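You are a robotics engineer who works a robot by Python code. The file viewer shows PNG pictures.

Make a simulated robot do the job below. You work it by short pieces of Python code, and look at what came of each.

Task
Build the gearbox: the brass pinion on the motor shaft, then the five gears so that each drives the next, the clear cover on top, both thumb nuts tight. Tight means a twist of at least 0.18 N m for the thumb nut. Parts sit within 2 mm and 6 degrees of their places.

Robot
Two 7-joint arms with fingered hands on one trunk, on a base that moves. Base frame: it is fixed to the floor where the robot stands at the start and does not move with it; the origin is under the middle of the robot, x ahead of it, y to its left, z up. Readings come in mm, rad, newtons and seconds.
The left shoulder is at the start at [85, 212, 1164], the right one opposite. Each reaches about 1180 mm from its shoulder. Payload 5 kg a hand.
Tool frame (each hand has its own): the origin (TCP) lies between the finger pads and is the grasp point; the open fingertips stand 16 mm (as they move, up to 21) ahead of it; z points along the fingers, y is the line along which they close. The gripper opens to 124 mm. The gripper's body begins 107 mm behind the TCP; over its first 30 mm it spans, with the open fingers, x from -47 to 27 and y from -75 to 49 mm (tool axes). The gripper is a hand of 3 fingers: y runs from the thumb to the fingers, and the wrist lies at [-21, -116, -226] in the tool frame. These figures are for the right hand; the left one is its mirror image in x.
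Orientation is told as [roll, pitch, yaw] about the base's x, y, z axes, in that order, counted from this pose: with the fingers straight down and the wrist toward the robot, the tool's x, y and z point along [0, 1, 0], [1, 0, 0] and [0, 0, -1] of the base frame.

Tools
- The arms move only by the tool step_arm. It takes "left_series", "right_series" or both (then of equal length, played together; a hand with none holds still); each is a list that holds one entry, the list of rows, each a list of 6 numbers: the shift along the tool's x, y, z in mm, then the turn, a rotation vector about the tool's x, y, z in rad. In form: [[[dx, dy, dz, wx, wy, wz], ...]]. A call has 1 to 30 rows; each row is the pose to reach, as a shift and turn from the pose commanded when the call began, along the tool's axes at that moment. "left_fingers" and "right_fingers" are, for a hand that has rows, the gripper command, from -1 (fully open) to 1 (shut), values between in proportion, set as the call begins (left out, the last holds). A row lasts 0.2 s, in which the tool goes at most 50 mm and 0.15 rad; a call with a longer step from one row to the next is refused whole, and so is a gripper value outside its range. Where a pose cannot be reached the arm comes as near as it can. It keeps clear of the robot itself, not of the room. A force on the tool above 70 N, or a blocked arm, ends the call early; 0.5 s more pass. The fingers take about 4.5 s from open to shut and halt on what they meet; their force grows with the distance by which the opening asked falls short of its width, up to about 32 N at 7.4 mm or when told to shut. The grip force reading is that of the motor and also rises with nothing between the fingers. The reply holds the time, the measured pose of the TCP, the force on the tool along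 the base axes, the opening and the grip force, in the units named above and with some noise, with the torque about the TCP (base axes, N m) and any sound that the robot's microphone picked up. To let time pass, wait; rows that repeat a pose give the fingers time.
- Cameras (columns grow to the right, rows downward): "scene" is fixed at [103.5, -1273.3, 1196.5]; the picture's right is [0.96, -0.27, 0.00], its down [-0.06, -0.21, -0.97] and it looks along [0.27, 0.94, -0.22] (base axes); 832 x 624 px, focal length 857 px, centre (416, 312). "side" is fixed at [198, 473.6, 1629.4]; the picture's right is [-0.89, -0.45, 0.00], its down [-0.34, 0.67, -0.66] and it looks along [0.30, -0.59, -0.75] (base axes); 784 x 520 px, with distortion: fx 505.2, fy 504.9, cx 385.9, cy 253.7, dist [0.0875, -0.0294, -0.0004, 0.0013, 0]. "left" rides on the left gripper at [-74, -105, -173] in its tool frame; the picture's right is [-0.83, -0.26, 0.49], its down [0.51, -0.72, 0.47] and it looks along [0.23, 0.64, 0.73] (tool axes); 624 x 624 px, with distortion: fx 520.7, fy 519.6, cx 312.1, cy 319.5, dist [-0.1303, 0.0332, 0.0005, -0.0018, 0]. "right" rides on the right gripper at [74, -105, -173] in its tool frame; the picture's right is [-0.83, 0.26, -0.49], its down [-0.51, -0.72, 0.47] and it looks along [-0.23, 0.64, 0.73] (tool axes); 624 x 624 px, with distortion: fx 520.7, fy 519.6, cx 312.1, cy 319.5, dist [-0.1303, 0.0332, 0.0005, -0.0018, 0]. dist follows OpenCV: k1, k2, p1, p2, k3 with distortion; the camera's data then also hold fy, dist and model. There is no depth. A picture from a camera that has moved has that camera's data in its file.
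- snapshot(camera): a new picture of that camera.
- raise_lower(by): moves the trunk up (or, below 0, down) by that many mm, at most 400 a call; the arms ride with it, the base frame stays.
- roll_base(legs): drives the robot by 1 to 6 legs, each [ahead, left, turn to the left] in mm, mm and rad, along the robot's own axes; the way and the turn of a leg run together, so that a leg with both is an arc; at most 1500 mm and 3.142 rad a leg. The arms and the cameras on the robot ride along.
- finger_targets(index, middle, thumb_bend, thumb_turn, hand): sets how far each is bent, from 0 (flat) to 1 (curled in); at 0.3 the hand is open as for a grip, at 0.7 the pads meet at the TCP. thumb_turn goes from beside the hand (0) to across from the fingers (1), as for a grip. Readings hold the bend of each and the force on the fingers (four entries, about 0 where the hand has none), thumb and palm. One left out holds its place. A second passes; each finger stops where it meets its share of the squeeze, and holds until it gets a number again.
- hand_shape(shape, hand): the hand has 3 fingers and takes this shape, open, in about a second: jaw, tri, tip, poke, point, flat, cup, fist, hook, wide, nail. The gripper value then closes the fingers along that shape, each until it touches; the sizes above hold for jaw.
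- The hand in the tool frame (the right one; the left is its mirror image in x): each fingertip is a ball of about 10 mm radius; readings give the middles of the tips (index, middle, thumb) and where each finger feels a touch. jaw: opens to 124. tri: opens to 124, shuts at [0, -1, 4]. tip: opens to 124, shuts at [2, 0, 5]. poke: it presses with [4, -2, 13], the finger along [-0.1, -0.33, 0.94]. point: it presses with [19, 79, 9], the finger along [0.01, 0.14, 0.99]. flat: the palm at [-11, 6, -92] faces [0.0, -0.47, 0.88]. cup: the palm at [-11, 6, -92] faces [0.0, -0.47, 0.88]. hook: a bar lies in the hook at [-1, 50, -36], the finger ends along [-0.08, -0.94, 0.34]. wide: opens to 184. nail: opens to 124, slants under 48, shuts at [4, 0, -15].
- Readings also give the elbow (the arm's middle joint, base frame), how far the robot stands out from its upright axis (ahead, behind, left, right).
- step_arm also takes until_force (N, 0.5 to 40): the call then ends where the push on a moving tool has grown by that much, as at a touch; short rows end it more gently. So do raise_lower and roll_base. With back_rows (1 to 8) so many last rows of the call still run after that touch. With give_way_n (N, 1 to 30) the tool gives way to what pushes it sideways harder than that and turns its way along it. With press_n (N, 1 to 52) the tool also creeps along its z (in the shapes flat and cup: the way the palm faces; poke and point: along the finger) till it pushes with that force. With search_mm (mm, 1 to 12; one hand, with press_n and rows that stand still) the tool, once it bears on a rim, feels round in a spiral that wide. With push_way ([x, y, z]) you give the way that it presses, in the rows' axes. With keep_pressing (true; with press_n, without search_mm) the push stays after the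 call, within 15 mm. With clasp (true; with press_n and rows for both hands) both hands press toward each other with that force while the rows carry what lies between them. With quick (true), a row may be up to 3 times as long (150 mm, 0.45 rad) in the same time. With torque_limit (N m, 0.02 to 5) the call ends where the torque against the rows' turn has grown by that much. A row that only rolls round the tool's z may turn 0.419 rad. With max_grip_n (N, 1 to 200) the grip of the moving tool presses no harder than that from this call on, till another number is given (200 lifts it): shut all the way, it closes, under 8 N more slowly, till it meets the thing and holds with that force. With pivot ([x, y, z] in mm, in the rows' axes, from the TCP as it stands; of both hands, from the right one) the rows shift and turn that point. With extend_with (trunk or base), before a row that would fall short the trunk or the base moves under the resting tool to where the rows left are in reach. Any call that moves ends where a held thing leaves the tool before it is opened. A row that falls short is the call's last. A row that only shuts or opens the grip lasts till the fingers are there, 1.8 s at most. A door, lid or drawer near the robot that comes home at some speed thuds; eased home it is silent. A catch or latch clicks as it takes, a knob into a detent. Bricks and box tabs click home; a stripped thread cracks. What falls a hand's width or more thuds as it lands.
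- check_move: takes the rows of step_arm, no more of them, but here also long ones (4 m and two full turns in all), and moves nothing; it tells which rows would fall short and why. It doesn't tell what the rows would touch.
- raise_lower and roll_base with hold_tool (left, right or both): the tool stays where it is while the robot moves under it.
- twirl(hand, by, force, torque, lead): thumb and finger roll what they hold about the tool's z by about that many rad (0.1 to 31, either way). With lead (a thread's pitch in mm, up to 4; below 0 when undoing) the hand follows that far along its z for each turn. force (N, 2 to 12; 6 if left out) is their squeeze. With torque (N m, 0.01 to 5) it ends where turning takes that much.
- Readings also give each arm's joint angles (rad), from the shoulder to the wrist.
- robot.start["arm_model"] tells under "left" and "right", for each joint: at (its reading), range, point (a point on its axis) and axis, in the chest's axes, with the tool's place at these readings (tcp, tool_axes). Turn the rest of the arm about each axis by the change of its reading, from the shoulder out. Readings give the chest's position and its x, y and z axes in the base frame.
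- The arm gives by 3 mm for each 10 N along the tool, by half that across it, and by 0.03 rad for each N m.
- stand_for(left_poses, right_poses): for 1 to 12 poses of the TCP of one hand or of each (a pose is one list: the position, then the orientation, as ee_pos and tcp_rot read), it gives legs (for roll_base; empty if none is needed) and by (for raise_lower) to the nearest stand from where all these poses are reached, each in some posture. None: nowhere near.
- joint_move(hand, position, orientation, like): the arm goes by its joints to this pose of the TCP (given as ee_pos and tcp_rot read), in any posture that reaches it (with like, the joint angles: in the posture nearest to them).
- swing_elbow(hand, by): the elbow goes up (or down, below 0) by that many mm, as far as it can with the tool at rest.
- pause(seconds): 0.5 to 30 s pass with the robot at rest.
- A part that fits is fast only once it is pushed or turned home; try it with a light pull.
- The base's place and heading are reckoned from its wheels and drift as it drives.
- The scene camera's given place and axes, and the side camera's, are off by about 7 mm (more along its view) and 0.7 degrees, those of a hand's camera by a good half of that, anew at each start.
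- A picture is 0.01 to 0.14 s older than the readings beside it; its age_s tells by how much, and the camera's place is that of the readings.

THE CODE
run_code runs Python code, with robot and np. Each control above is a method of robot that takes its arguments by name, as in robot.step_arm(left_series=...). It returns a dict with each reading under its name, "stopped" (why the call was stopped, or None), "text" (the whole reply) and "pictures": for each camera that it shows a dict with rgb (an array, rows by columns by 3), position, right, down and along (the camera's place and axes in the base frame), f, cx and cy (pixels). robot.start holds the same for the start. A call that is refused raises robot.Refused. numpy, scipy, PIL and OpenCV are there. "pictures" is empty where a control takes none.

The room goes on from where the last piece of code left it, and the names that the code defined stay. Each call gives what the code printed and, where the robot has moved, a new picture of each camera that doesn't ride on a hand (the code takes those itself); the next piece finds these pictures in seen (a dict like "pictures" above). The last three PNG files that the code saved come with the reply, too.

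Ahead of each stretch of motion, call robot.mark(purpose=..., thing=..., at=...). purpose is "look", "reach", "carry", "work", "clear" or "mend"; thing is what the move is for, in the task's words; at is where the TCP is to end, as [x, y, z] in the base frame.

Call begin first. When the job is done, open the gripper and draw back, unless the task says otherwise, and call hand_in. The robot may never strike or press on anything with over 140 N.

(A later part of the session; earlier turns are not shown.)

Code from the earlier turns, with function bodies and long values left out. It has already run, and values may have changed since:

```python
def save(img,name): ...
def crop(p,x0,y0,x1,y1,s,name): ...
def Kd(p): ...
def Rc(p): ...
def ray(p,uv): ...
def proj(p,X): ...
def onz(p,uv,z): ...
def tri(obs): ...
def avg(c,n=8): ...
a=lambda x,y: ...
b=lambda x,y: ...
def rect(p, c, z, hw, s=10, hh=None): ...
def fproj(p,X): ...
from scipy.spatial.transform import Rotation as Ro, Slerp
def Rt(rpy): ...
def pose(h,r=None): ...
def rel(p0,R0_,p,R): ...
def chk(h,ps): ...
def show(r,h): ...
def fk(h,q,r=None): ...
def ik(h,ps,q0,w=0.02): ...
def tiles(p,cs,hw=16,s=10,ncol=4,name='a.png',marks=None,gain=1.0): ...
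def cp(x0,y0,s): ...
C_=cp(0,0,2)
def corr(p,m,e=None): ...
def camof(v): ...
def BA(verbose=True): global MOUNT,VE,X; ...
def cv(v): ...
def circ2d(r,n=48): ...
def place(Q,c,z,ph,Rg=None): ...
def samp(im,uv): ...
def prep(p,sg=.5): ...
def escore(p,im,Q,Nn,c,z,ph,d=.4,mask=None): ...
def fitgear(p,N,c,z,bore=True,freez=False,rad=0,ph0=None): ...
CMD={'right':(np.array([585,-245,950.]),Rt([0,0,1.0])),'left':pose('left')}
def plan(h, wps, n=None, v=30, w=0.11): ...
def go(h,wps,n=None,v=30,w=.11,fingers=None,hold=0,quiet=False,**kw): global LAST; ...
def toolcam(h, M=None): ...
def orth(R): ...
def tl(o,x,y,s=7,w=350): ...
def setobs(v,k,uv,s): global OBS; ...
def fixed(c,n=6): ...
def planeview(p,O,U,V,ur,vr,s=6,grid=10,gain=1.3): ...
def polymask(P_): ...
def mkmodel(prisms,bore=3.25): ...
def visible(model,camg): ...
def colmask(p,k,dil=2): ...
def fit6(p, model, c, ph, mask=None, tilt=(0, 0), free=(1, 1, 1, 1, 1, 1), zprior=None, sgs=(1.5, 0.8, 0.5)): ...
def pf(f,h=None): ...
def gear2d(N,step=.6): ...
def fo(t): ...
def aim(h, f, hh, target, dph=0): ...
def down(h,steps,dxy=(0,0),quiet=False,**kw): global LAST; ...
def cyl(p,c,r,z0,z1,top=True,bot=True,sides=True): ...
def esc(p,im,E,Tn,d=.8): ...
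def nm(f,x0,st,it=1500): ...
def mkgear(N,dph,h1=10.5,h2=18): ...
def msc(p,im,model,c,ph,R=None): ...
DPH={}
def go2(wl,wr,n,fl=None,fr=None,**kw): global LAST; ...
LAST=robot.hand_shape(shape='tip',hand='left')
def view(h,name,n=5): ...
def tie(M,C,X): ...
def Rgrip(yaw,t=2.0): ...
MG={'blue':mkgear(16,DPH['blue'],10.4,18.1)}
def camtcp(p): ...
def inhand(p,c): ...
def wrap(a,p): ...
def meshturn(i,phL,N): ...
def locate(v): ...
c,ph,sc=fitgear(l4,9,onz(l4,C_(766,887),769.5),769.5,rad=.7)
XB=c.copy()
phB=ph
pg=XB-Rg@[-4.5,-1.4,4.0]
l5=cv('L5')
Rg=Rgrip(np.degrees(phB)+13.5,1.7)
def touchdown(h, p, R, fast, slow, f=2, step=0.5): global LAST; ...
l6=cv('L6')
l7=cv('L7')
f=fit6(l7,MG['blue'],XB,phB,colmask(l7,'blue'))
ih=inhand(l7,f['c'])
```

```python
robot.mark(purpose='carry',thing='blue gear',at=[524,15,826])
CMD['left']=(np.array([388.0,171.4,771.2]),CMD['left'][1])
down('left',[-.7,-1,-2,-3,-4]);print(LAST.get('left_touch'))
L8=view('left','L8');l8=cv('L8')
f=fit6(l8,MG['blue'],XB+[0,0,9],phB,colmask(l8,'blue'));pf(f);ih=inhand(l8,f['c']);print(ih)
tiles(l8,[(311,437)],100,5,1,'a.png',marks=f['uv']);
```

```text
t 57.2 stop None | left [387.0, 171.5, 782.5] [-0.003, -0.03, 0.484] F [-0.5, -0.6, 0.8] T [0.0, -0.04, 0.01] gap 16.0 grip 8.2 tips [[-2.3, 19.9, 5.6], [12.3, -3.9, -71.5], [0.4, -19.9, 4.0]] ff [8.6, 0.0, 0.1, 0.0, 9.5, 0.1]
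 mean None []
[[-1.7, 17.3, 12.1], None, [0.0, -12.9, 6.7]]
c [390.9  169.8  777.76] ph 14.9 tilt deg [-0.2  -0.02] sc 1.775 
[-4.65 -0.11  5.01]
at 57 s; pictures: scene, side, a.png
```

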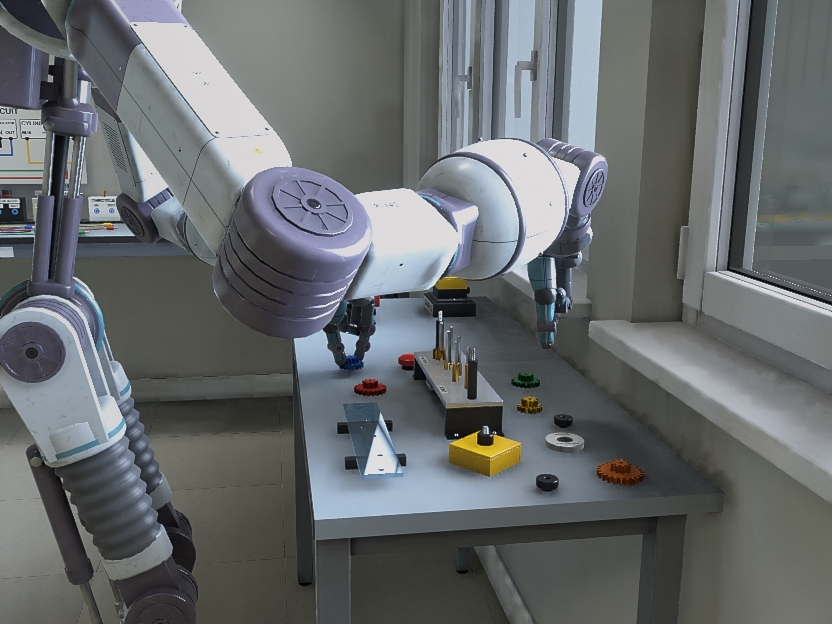

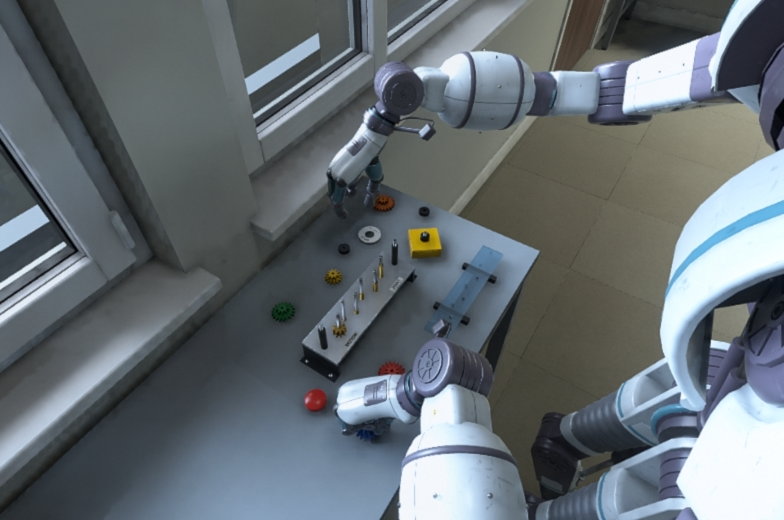

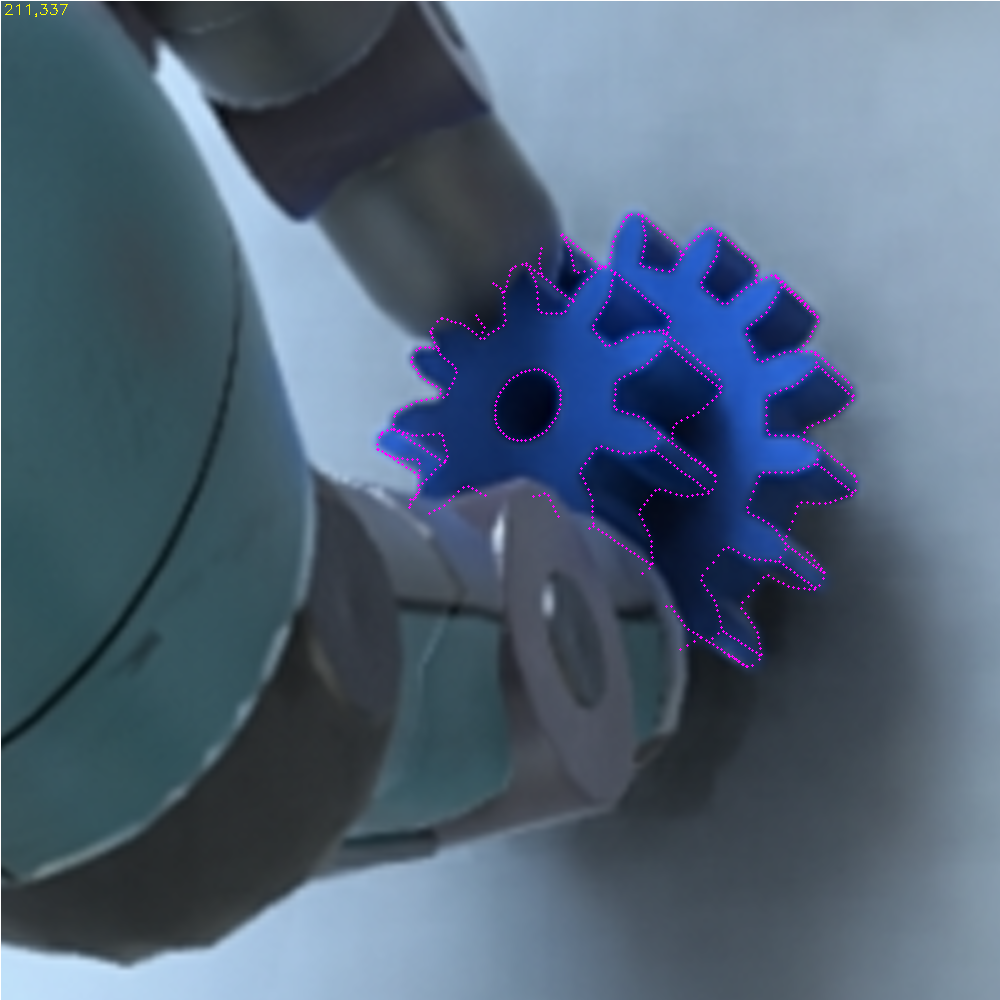

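```python
def viacmd(h,p,f):
    t,R=camtcp(p);p0,R0_=CMD[h];E=R0_@R.T;g=dict(f);g['c']=p0+E@(f['c']-t);g['R']=E@f['R']
    z=g['R'][:,2];g['tilt']=np.array([-z[1],z[0]]);g['ph']=np.arctan2(g['R'][1,0],g['R'][0,0]);return g
g=viacmd('left',l8,f);dp=meshturn(1,g['ph']+DPH['blue'],16)-2*np.pi/16;print(np.degrees(dp))
p,R=aim('left',g,18.1,X['s1']+[0,0,12],dp);print(p)
p0,R0_=CMD['left']
go('left',[((405,145,870),None),((480,58,918),None),(p,R)],v=26)
L9=view('left','L9');l9=cv('L9')
f=fit6(l9,MG['blue'],X['s1']+[0,0,30],g['ph']+dp,colmask(l9,'blue'),sgs=(3,1.5,.8,.5));pf(f,18.1);print(inhand(l9,f['c']))
crop(L9,0,0,624,624,2,'a.png');tiles(l9,[(311,437)],100,5,1,'b.png',marks=f['uv'])
ks=['s2','s3','s4','s5'];cs=[fproj(l9,X[k])[0] for k in ks];tiles(l9,cs,16,10,4,'c.png',marks=cs);
```

```text
-22.10904054381743
[523.36  15.38 900.03]
rows 18  t 61.2 stop None | left [522.7, 15.6, 901.5] [-0.003, -0.03, 0.099] F [-0.1, 0.0, -0.3] T [0.0, -0.01, 0.01] gap 17.1 grip 8.3 tips [[-2.3, 19.9, 5.6], [12.3, -3.8, -71.5], [-0.2, -20.1, 3.5]] ff [8.8, 0.0, 0.0, 0.0, 9.2, 0.0]
c [523.09  11.83 897.07] ph -5.9 tilt deg [-0.48  0.43] sc 1.615 ('bottom', array([522.95,  11.68, 878.97]))
[-4.95  0.13  4.97]
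at 61 s; pictures: scene, side, a.png, b.png, c.png
```

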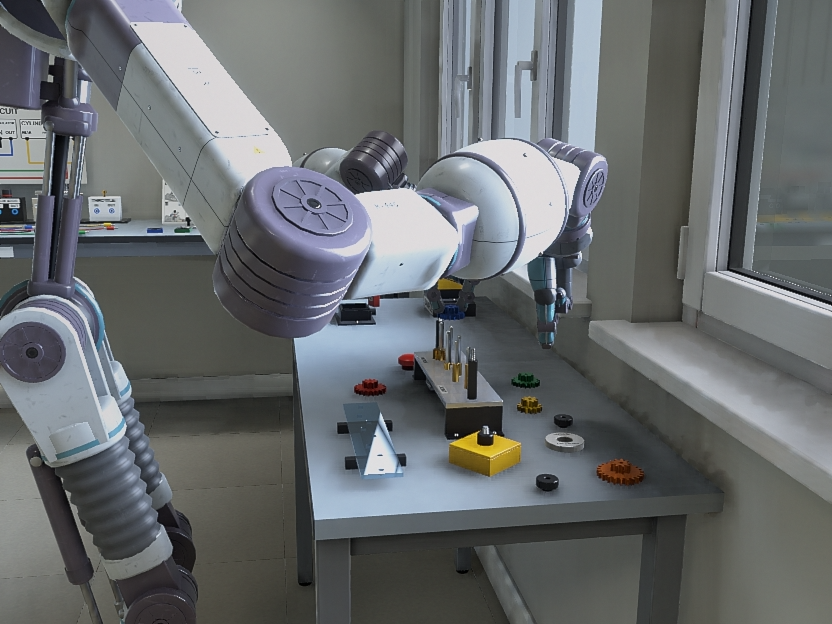

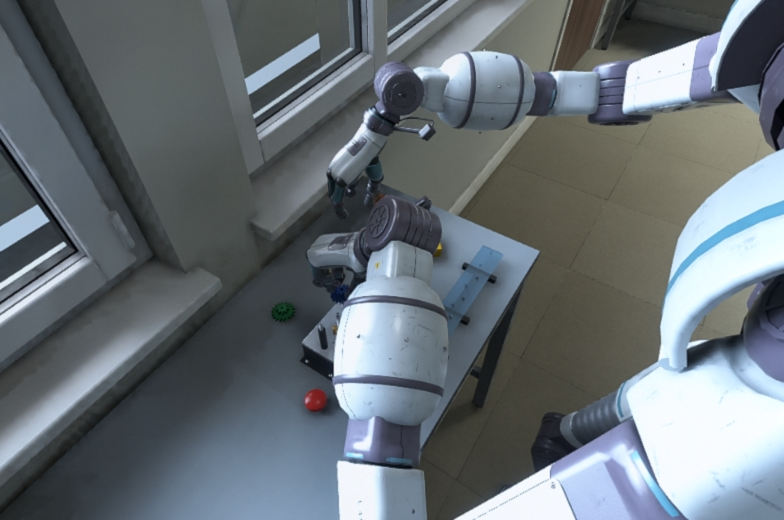

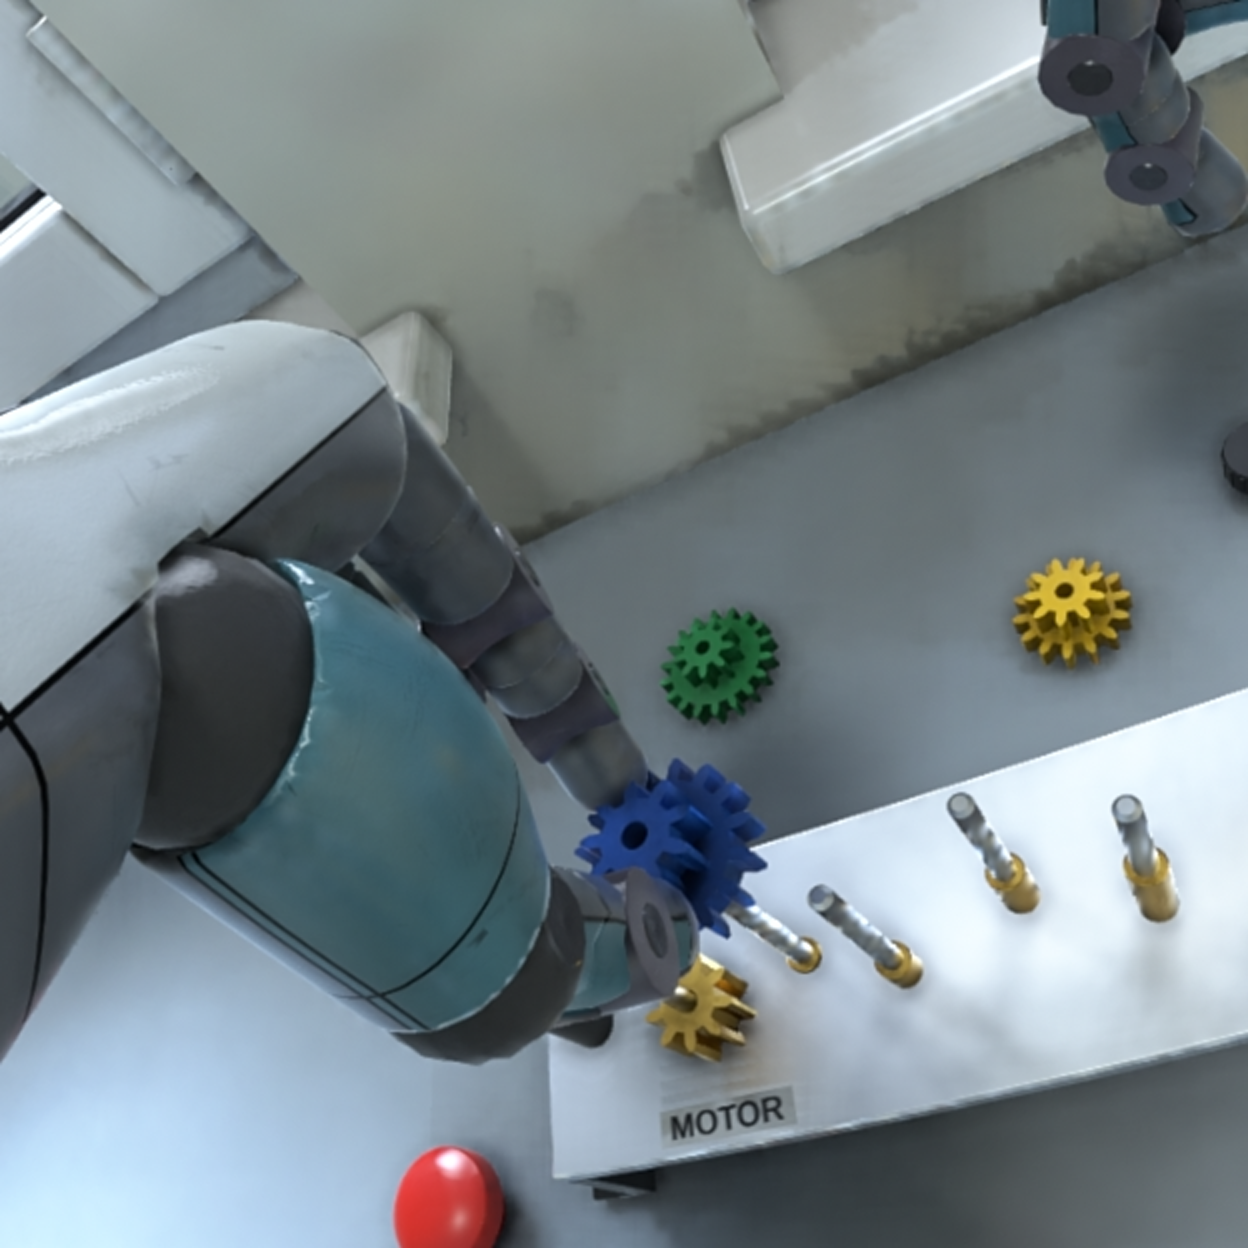

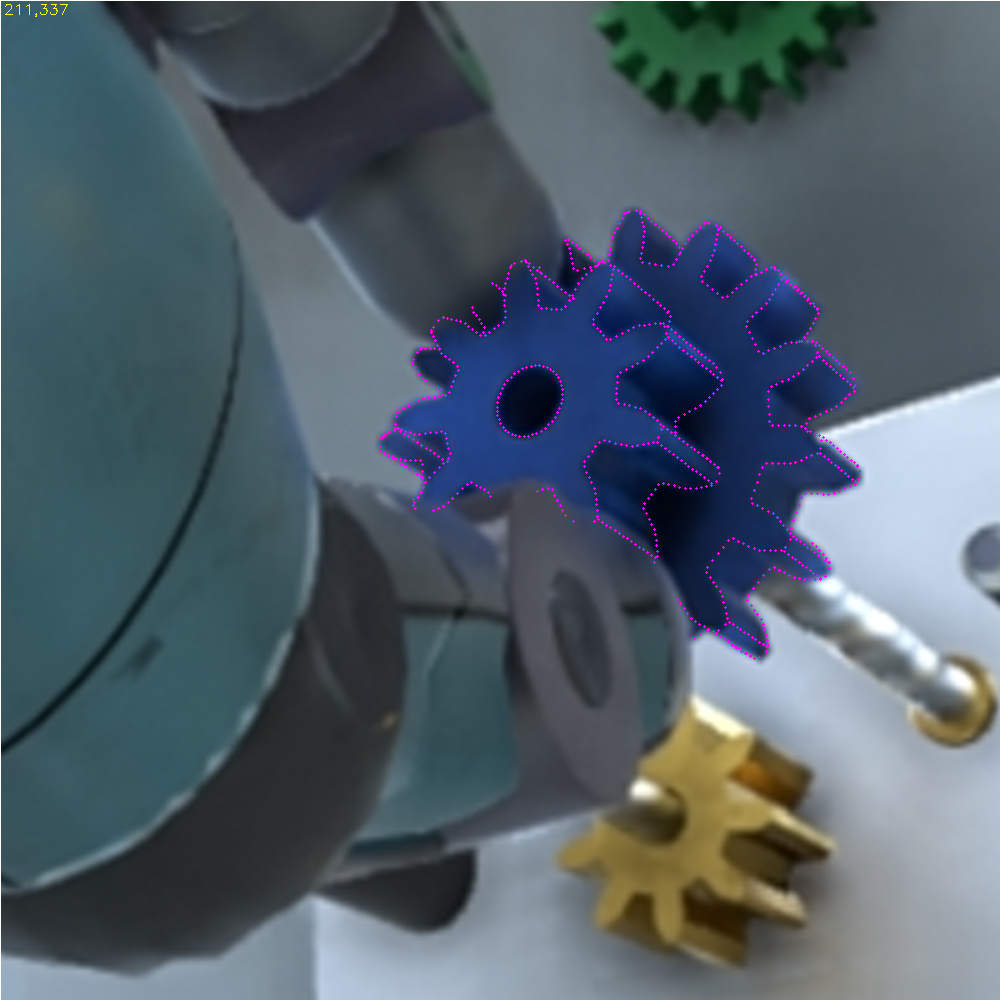

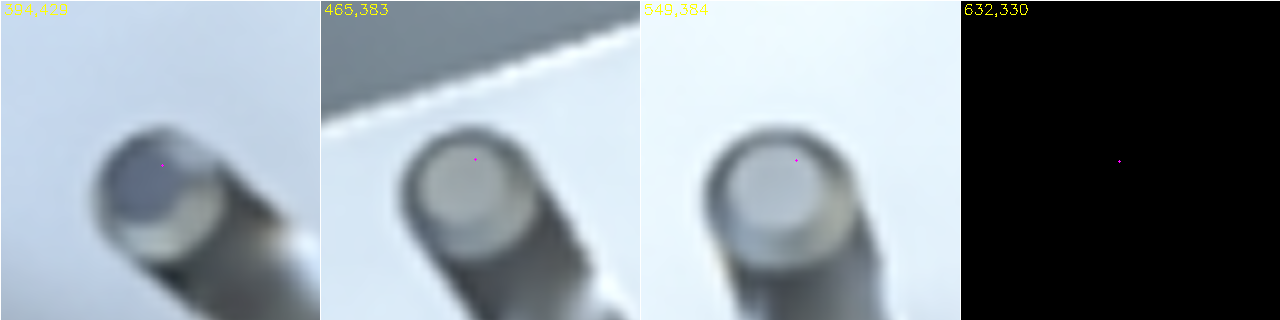

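```python
def org(c,hw): return (int(round(c[0]))-hw,int(round(c[1]))-hw)
for k,c_,x,y in zip(ks,cs,(147,462,774),(181,183,184)): setobs('L9',k,tl(org(c_,16),x,y,10,320),.25)
def addgears(v,lst):
    p=cv(v)
    for k in lst:
        c,ph,sc=fitgear(p,9,X[k],X[k][2],rad=3.5,bore=k[0]!='g' or k=='green');setobs(v,k,fproj(p,c)[0],.25);print(k,c,np.degrees(ph),round(sc,2))
addgears('L9',['green','yellow','g0']);setobs('L9','cNL',C_(554,1175),.9)
BA();l9=cv('L9');print(VE['L9'])
f=fit6(l9,MG['blue'],f['c'],f['ph'],colmask(l9,'blue'));pf(f,18.1);print(inhand(l9,f['c']),camtcp(l9)[0],CMD['left'][0])
R12=view('right','R12');crop(R12,0,0,300,300,4,'a.png');
```

```text
green [664.39  26.3  769.49] 6.543158730130412 1.58
yellow [617.86 -99.28 769.62] 29.65134241458517 2.59
g0 [515.92  41.55 818.45] 12.721048463876127 1.52
cost 40.11098064325665
scene [ 0.23  3.37 -6.1  -2.35  1.99  9.68]
side [ 0.41 -1.86 -0.14  3.81  0.07  0.3 ]
left [ 0.69  1.72 -1.95  1.94 -0.12  1.32]
right [-1.65 -1.56  2.09 -0.48 -2.19 -1.26]
blue [388.47 180.27 769.15]
cFR [ 540.21 -183.86  799.79]
cNL [487.39 101.1  799.78]
cNR [ 457.65 -176.84  799.76]
cov1 [332.05 -54.73 769.4 ]
cov2 [383.52 -59.33 769.39]
cov3 [ 354.02 -329.93  769.35]
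cov4 [ 303.61 -323.29  769.39]
g0 [516.43  41.3  818.23]
green [665.24  26.28 769.06]
nutA [ 524.52 -378.21  765.32]
nutB [ 638.36 -179.96  765.28]
orange [ 632.03 -364.42  769.16]
pinion [ 585.55 -178.08  766.52]
postJ [ 500.84 -163.74  874.43]
postM [526.91  80.62 874.43]
red [398.52  53.24 769.15]
s0 [516.49  41.37 864.51]
s1 [524.01  10.96 864.57]
s2 [510.66 -14.24 864.52]
s3 [517.97 -49.64 864.59]
s4 [503.17 -80.   864.54]
s5 [ 509.89 -117.91  864.52]
yellow [618.95 -99.81 769.2 ]
[np.float64(31.32), np.float64(28.52), np.float64(36.15), np.float64(33.77), np.float64(38.5)]
[ 0.31 -0.5   0.22 -0.    0.    0.  ]
c [523.26  11.01 897.79] ph -5.7 tilt deg [-0.39  0.45] sc 1.615 ('bottom', array([523.12,  10.89, 879.69]))
[-5.26 -0.02  4.48] [522.62  16.24 902.25] [523.36  15.38 900.03]
at 61 s; pictures: a.png
```

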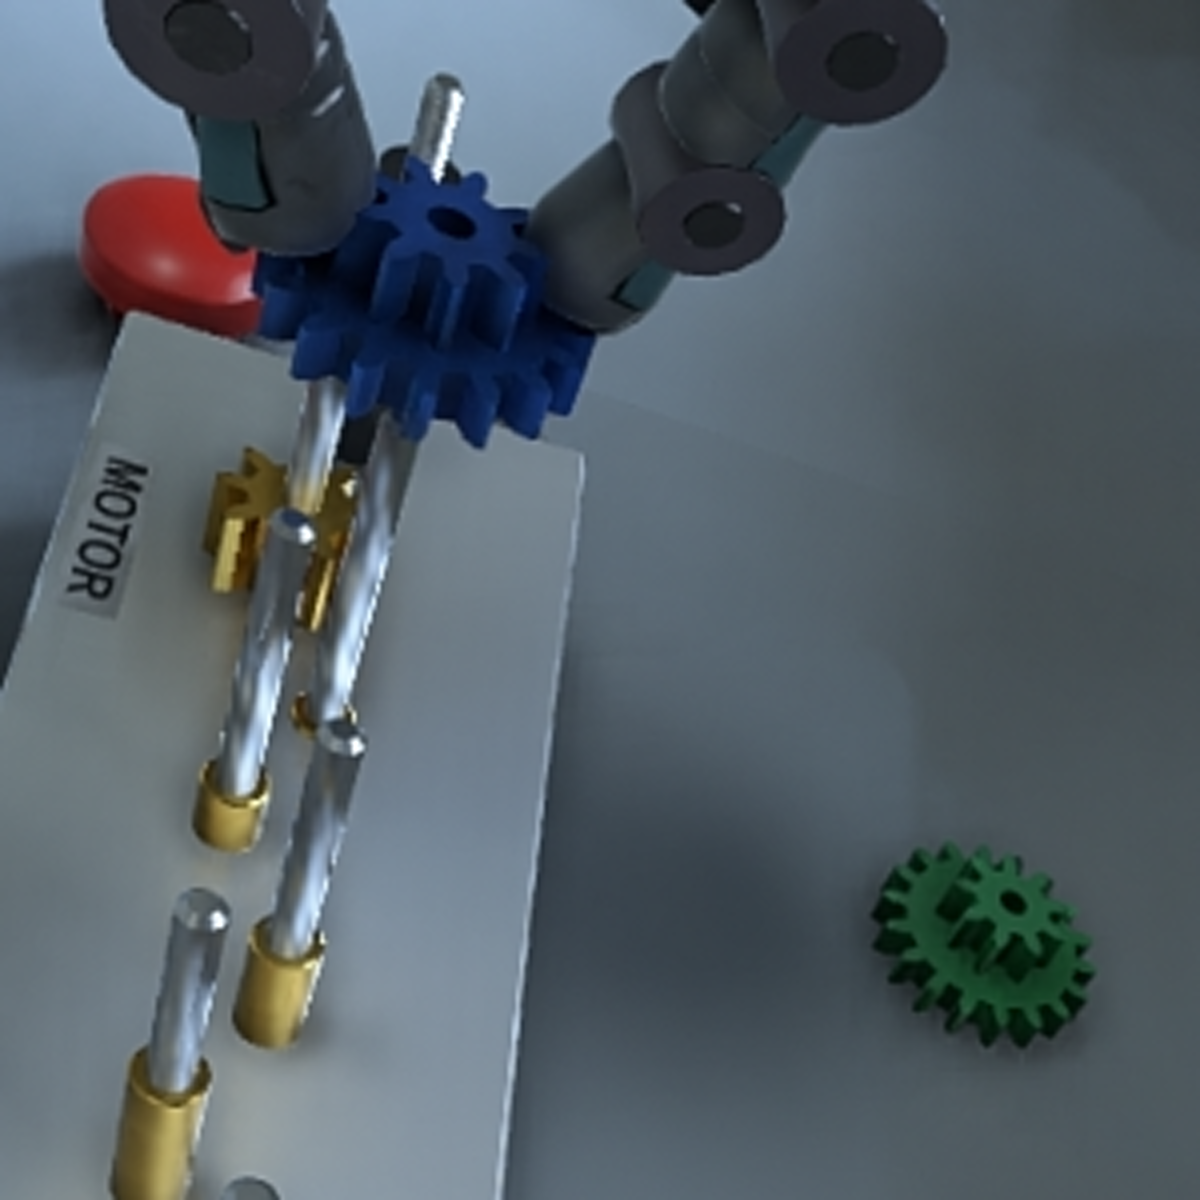

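```python
r12=dict(cv('R11'));r12['rgb']=R12['rgb']
f2=fit6(r12,MG['blue'],f['c'],f['ph'],colmask(r12,'blue'));pf(f2,18.1)
cc,res=tri([(l9,fproj(l9,f['c'])[0]),(r12,fproj(r12,f2['c'])[0])]);print(cc,res)
if np.linalg.norm(cc-f['c'])<2.5:
    f['c']=cc;f['tilt']=(f['tilt']+f2['tilt'])/2;f['R']=Ro.from_rotvec(np.r_[f['tilt'],0]).as_matrix()@Ro.from_rotvec([0,0,f['ph']]).as_matrix()
    dp=meshturn(1,f['ph']+DPH['blue'],16);print(np.degrees(dp))
    p,R=aim('left',f,18.1,X['s1']+[0,0,3],dp)
    def thread(h,p,R,fast,steps,F=3):
        global LAST
        p0,R0_=CMD[h];sl=Slerp([0,1],Ro.from_matrix([R0_,R]));rows=[]
        for t in np.arange(1,fast+1)/fast:
            u=min(1,t*1.5);q=p0+(p-p0)*[u,u,t];rows.append(rel(p0,R0_,q,sl(u).as_matrix()))
        zs=np.cumsum(steps);rows+=[rel(p0,R0_,p-[0,0,z],R) for z in zs]
        LAST=robot.step_arm(**{h+'_series':[rows]},until_force=F)
        CMD[h]=(np.r_[p[:2],pose(h)[0][2]] if LAST['stopped'] else p-[0,0,zs[-1]],R);show(LAST,h);print(LAST.get(h+'_touch'),CMD[h][0])
    # bottom from 867.6 to 821.6 (3.5 above the pinion's top)
    thread('left',p,R,3,[1.5,1,1,1,1,1,1.5,2,3,4,5,5,5,5,5,4])
    L10=view('left','L10');R13=view('right','R13');save(np.hstack([crop(L10,220,300,520,600,3,'a.png'),crop(R13,0,0,300,300,3,'a.png')]),'a.png')
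```

```text
c [523.39   9.39 899.79] ph -5.7 tilt deg [-0.83  0.06] sc 1.823 ('bottom', array([523.37,   9.13, 881.69]))
[523.33  10.96 898.4 ] [0.4, 0.4]
-1.579225186618644
t 65.5 stop None | left [523.6, 16.1, 843.1] [0.007, -0.041, 0.068] F [0.3, -0.4, 0.1] T [0.03, 0.02, 0.01] gap 15.8 grip 8.3 tips [[-2.3, 19.9, 5.6], [12.3, -3.8, -71.5], [-0.1, -20.3, 4.0]] ff [8.3, 0.1, 0.0, 0.0, 9.4, 0.0]
[[-1.0, 16.6, 12.0], None, [0.2, -13.2, 5.9]] [524.16  15.37 841.35]
at 65 s; pictures: scene, side, a.png
```

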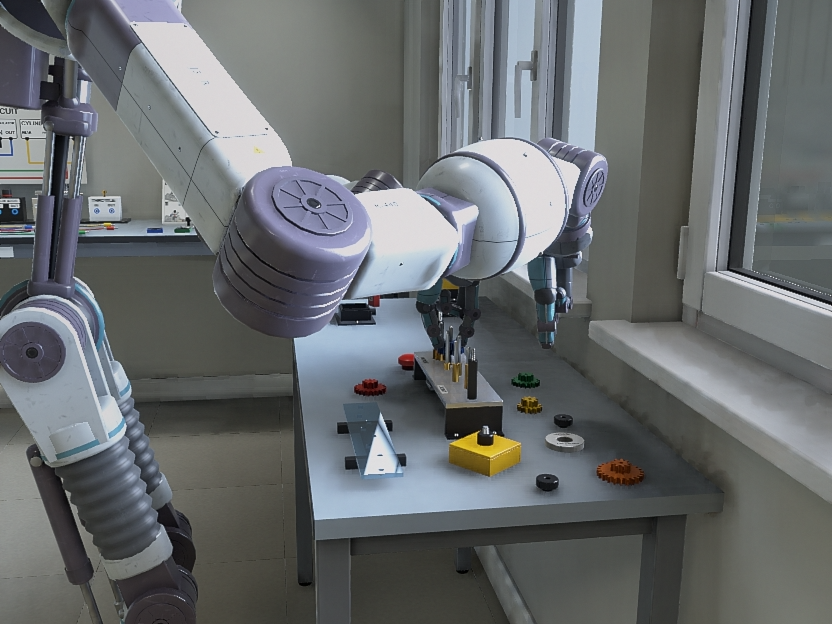

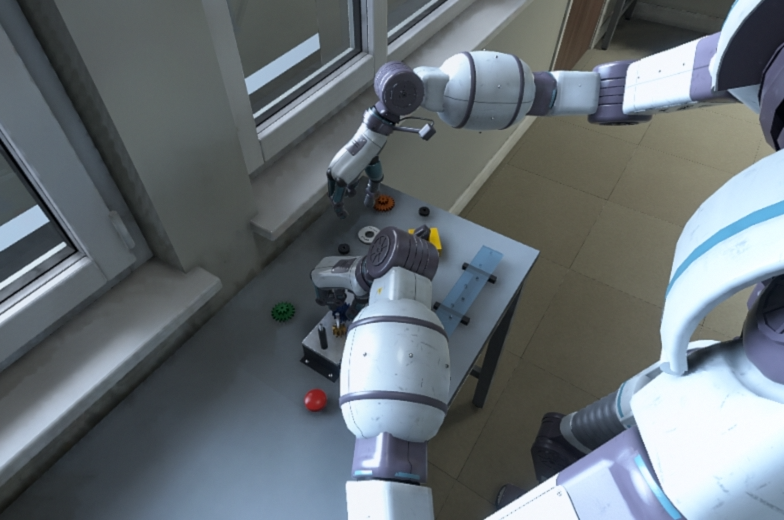

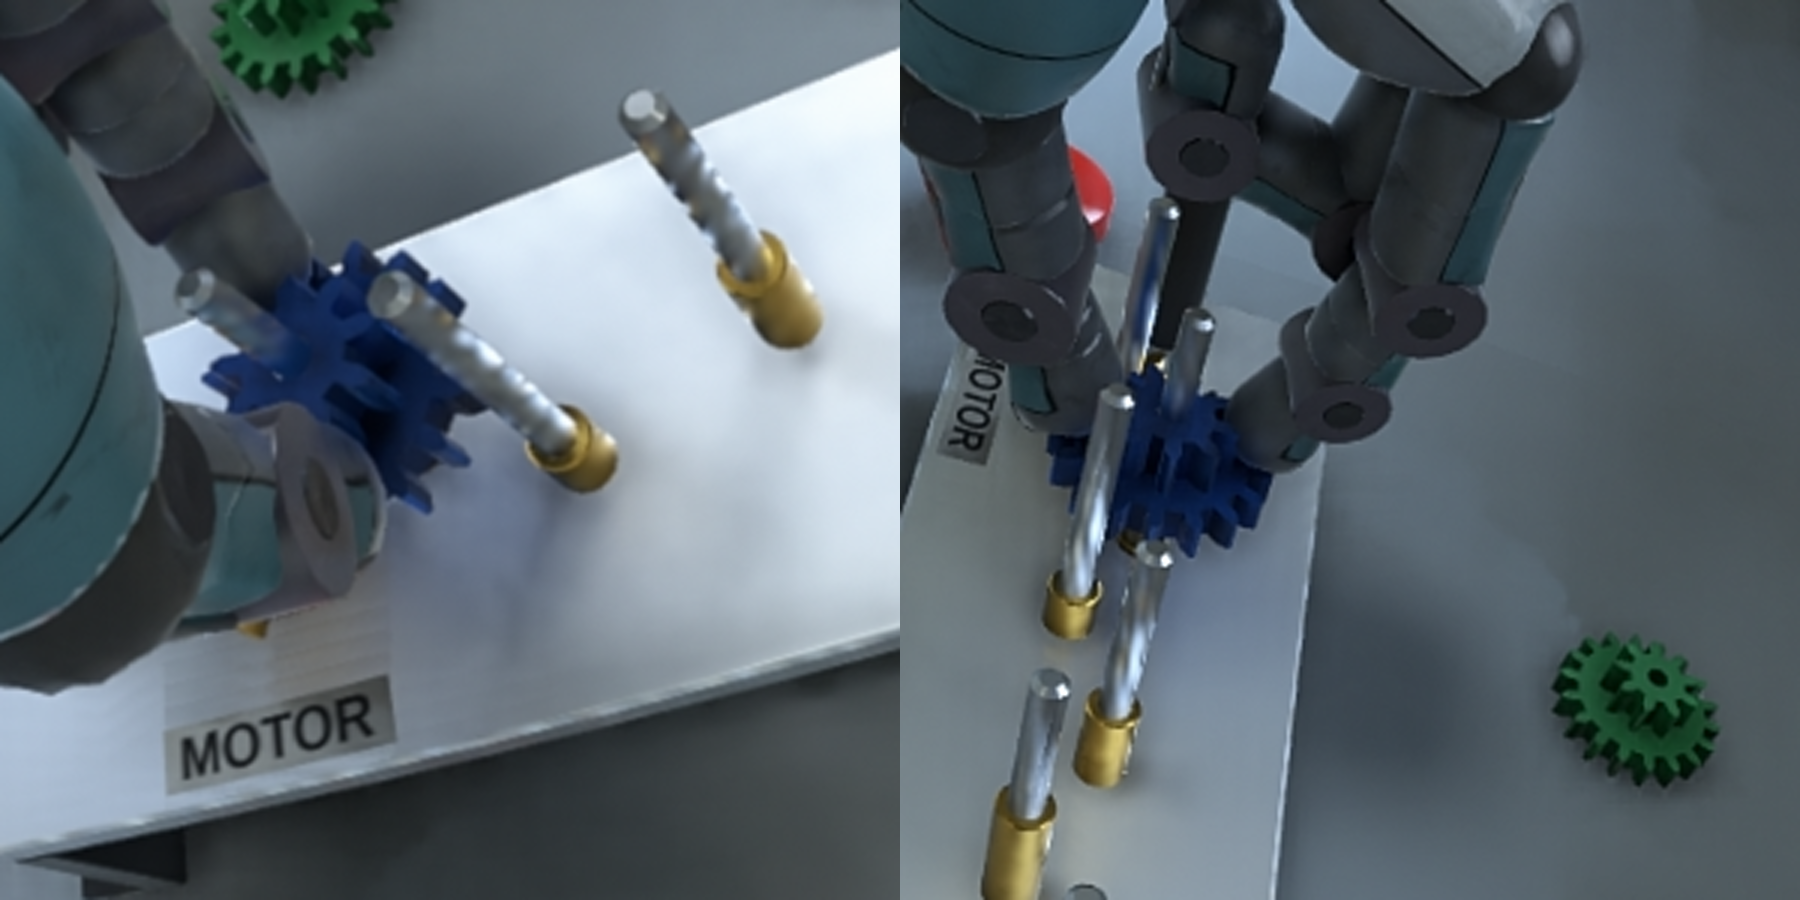

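```python
down('left',[1.5,1,1,1,1.5,2.5,2.5,2,1.5,1,1,1,1,.8,.8],until_force=2.5);print(LAST.get('left_touch'),CMD['left'][0])
L11=view('left','L11');R13=view('right','R13');save(np.hstack([crop(L11,220,300,520,600,3,'a.png'),crop(R13,0,0,300,300,3,'a.png')]),'a.png')
```

```text
t 69.2 stop stopped in row 15 (left hand): the force on the tool changed by as much as was asked; the commanded pose now lies on the row's line, as far along as the tool got | left [524.2, 15.3, 824.0] [0.007, -0.041, 0.068] F [-0.6, 0.6, 0.6] T [0.0, -0.01, -0.03] gap 16.1 grip 7.9 tips [[-2.3, 19.9, 5.6], [12.3, -3.8, -71.5], [-0.1, -20.3, 4.0]] ff [8.8, 0.1, 0.0, 0.0, 10.0, 0.1]
 mean None ["stopped in row 15 (left hand): the force on the tool changed by as much as was asked; the commanded pose now lies on the row's line, as far along as the tool got"]
[[-1.0, 17.1, 11.8], None, [-0.2, -13.6, 6.0]] [524.16  15.37 824.  ]
at 69 s; pictures: scene, side, a.png
```

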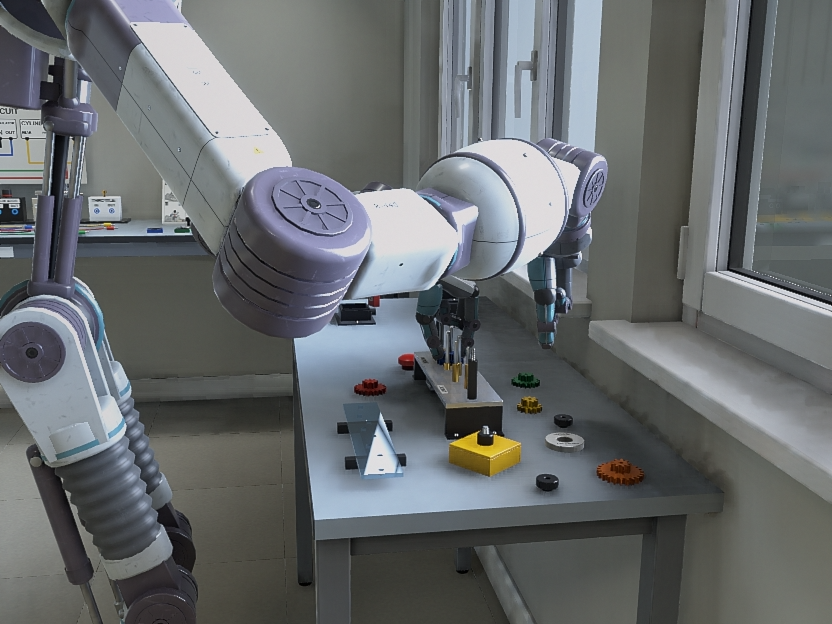

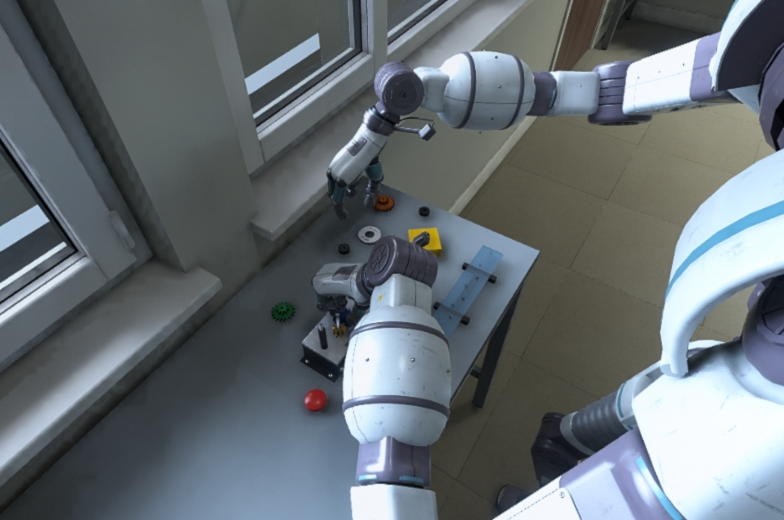

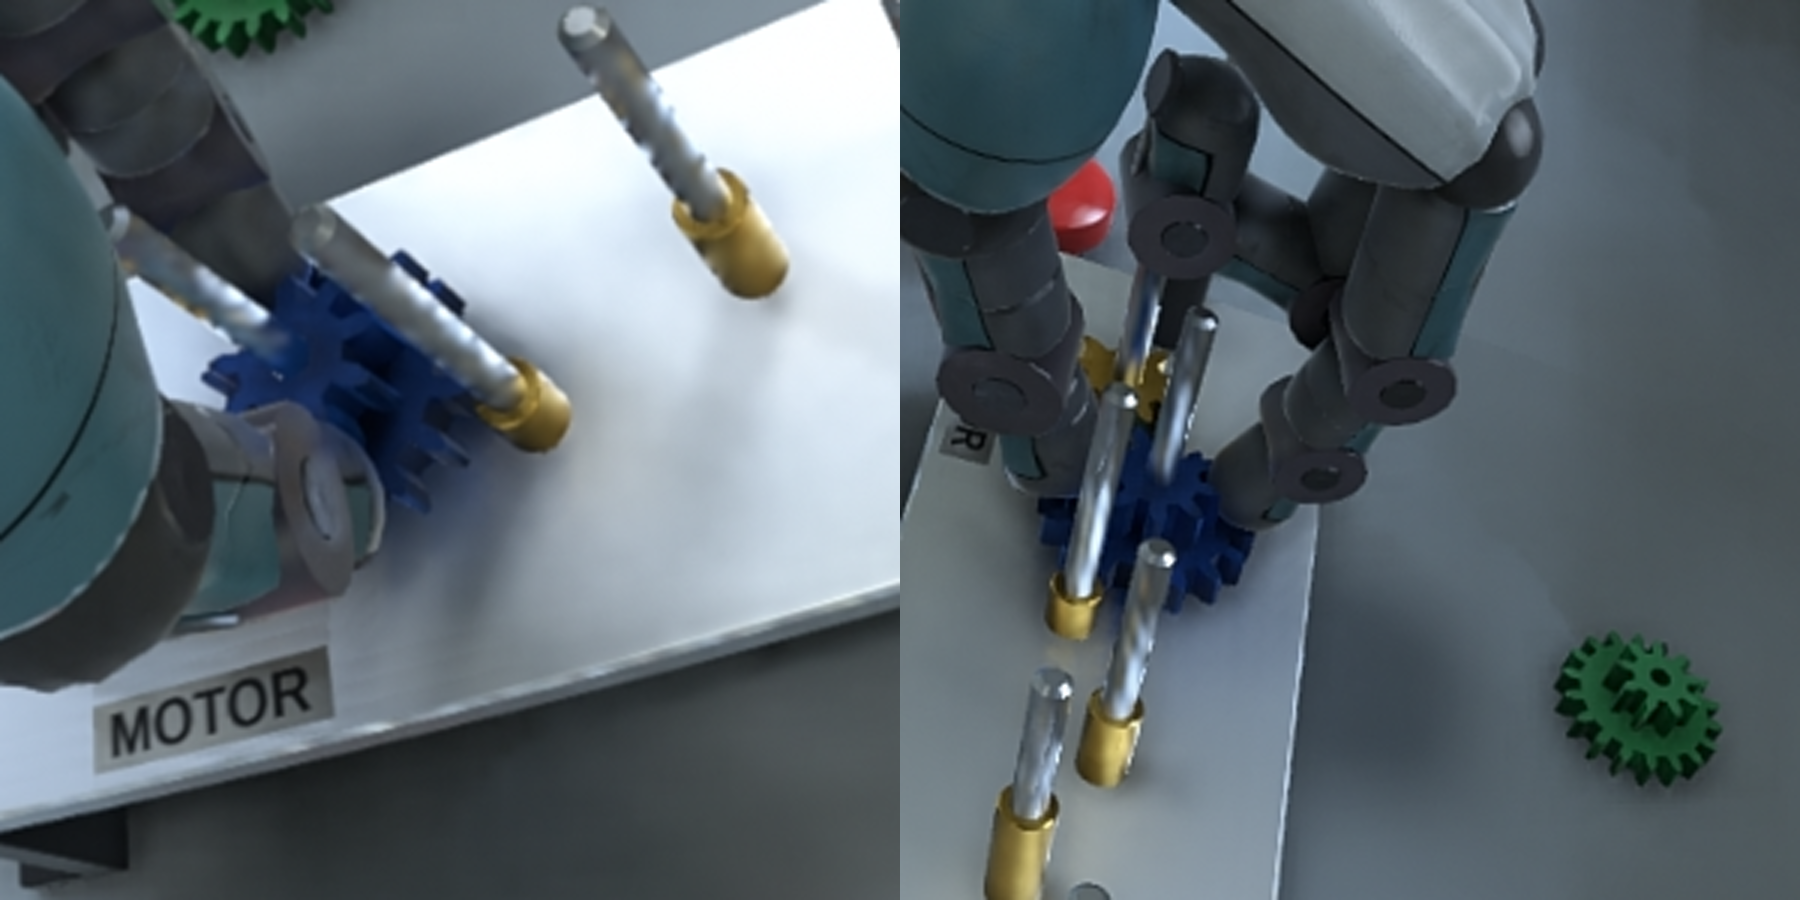

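```python
def release(h,wps,fingers=0.53,up=62,still=3,v=35,other=None,fo=None):
    # open, rise straight out of the shafts, then flow on through wps; the other hand may move meanwhile
    global LAST
    p0,R0_=CMD[h];rows,end,_=plan(h,[(p0+[0,0,up],R0_)]+wps,None,v,.12)
    rows=[rel(p0,R0_,p0+[0,0,z],R0_) for z in [0,.3,1.5,3][:still]]+rows
    ar={h+'_series':[rows]};o='left' if h=='right' else 'right'
    if other:
        r2,e2,_=plan(o,other,len(rows)-still-3,48,.145);r2=[[0.]*6]*(still+3)+r2;rows+=[rows[-1]]*(len(r2)-len(rows));ar[o+'_series']=[r2]
    t=robot.check_move(**ar)['text']
    if 'every row is in reach' not in t: raise RuntimeError(t)
    ar[h+'_fingers']=fingers
    if fo is not None: ar[o+'_fingers']=fo
    LAST=robot.step_arm(**ar);CMD[h]=end if not LAST['stopped'] else pose(h);show(LAST,h)
    if other: CMD[o]=e2 if not LAST['stopped'] else pose(o);show(LAST,o)
robot.mark(purpose='clear',thing='blue gear',at=[410,215,885])
Rg=Rgrip(56.3,2.2);pg=X['yellow']-Rg@[4.7,-.8,3.3];print(pg)
release('left',[((490,70,905),None),((410,215,885),Rgrip(-27,2))],other=[(pg+[0,0,45],Rg)],fo=0.53)
robot.mark(purpose='reach',thing='yellow gear',at=[float(x) for x in pg])
R14=view('right','R14');L12=view('left','L12');save(np.hstack([L12['rgb'],R14['rgb']]),'a.png')
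MG['yellow']=mkgear(14,DPH['yellow'],10.4,18.1);MG['green']=mkgear(18,DPH['green'],10.4,18.1)
r=cv('R14');f=fit6(r,MG['yellow'],X['yellow'],np.radians(29.8),colmask(r,'yellow'),sgs=(3,1.5,.8,.5));pf(f);print(inhand(r,f['c']));pf(viacmd('right',r,f))
```

```text
[ 623.23 -101.85  772.53]
t 73.8 stop None | left [410.5, 215.1, 885.2] [0.003, -0.043, -0.473] F [-0.6, 0.3, 0.4] T [0.01, 0.02, -0.02] gap 30.0 grip 0.0 tips [[-0.8, 24.9, 4.8], [12.1, -4.5, -56.9], [-0.5, -26.3, 4.4]] ff [0.1, 0.0, 0.1, 0.0, 0.0, 0.0]
t 73.8 stop None | right [624.6, -101.6, 816.6] [-0.004, -0.033, 0.979] F [0.0, 0.6, -0.6] T [-0.02, -0.01, 0.0] gap 27.7 grip 0.1 tips [[1.8, 23.9, 5.0], [-13.4, -4.0, -56.1], [-0.2, -25.1, 3.1]] ff [0.1, 0.0, 0.0, 0.1, 0.0, 0.0]
c [ 618.38 -100.22  768.22] ph 29.9 tilt deg [0.03 0.3 ] sc 2.252 
[ 5.09 -2.81 48.33]
c [618.46 -99.83 769.12] ph 30.2 tilt deg [0.36 0.33] sc 2.252
at 74 s; pictures: scene, side, a.png
```

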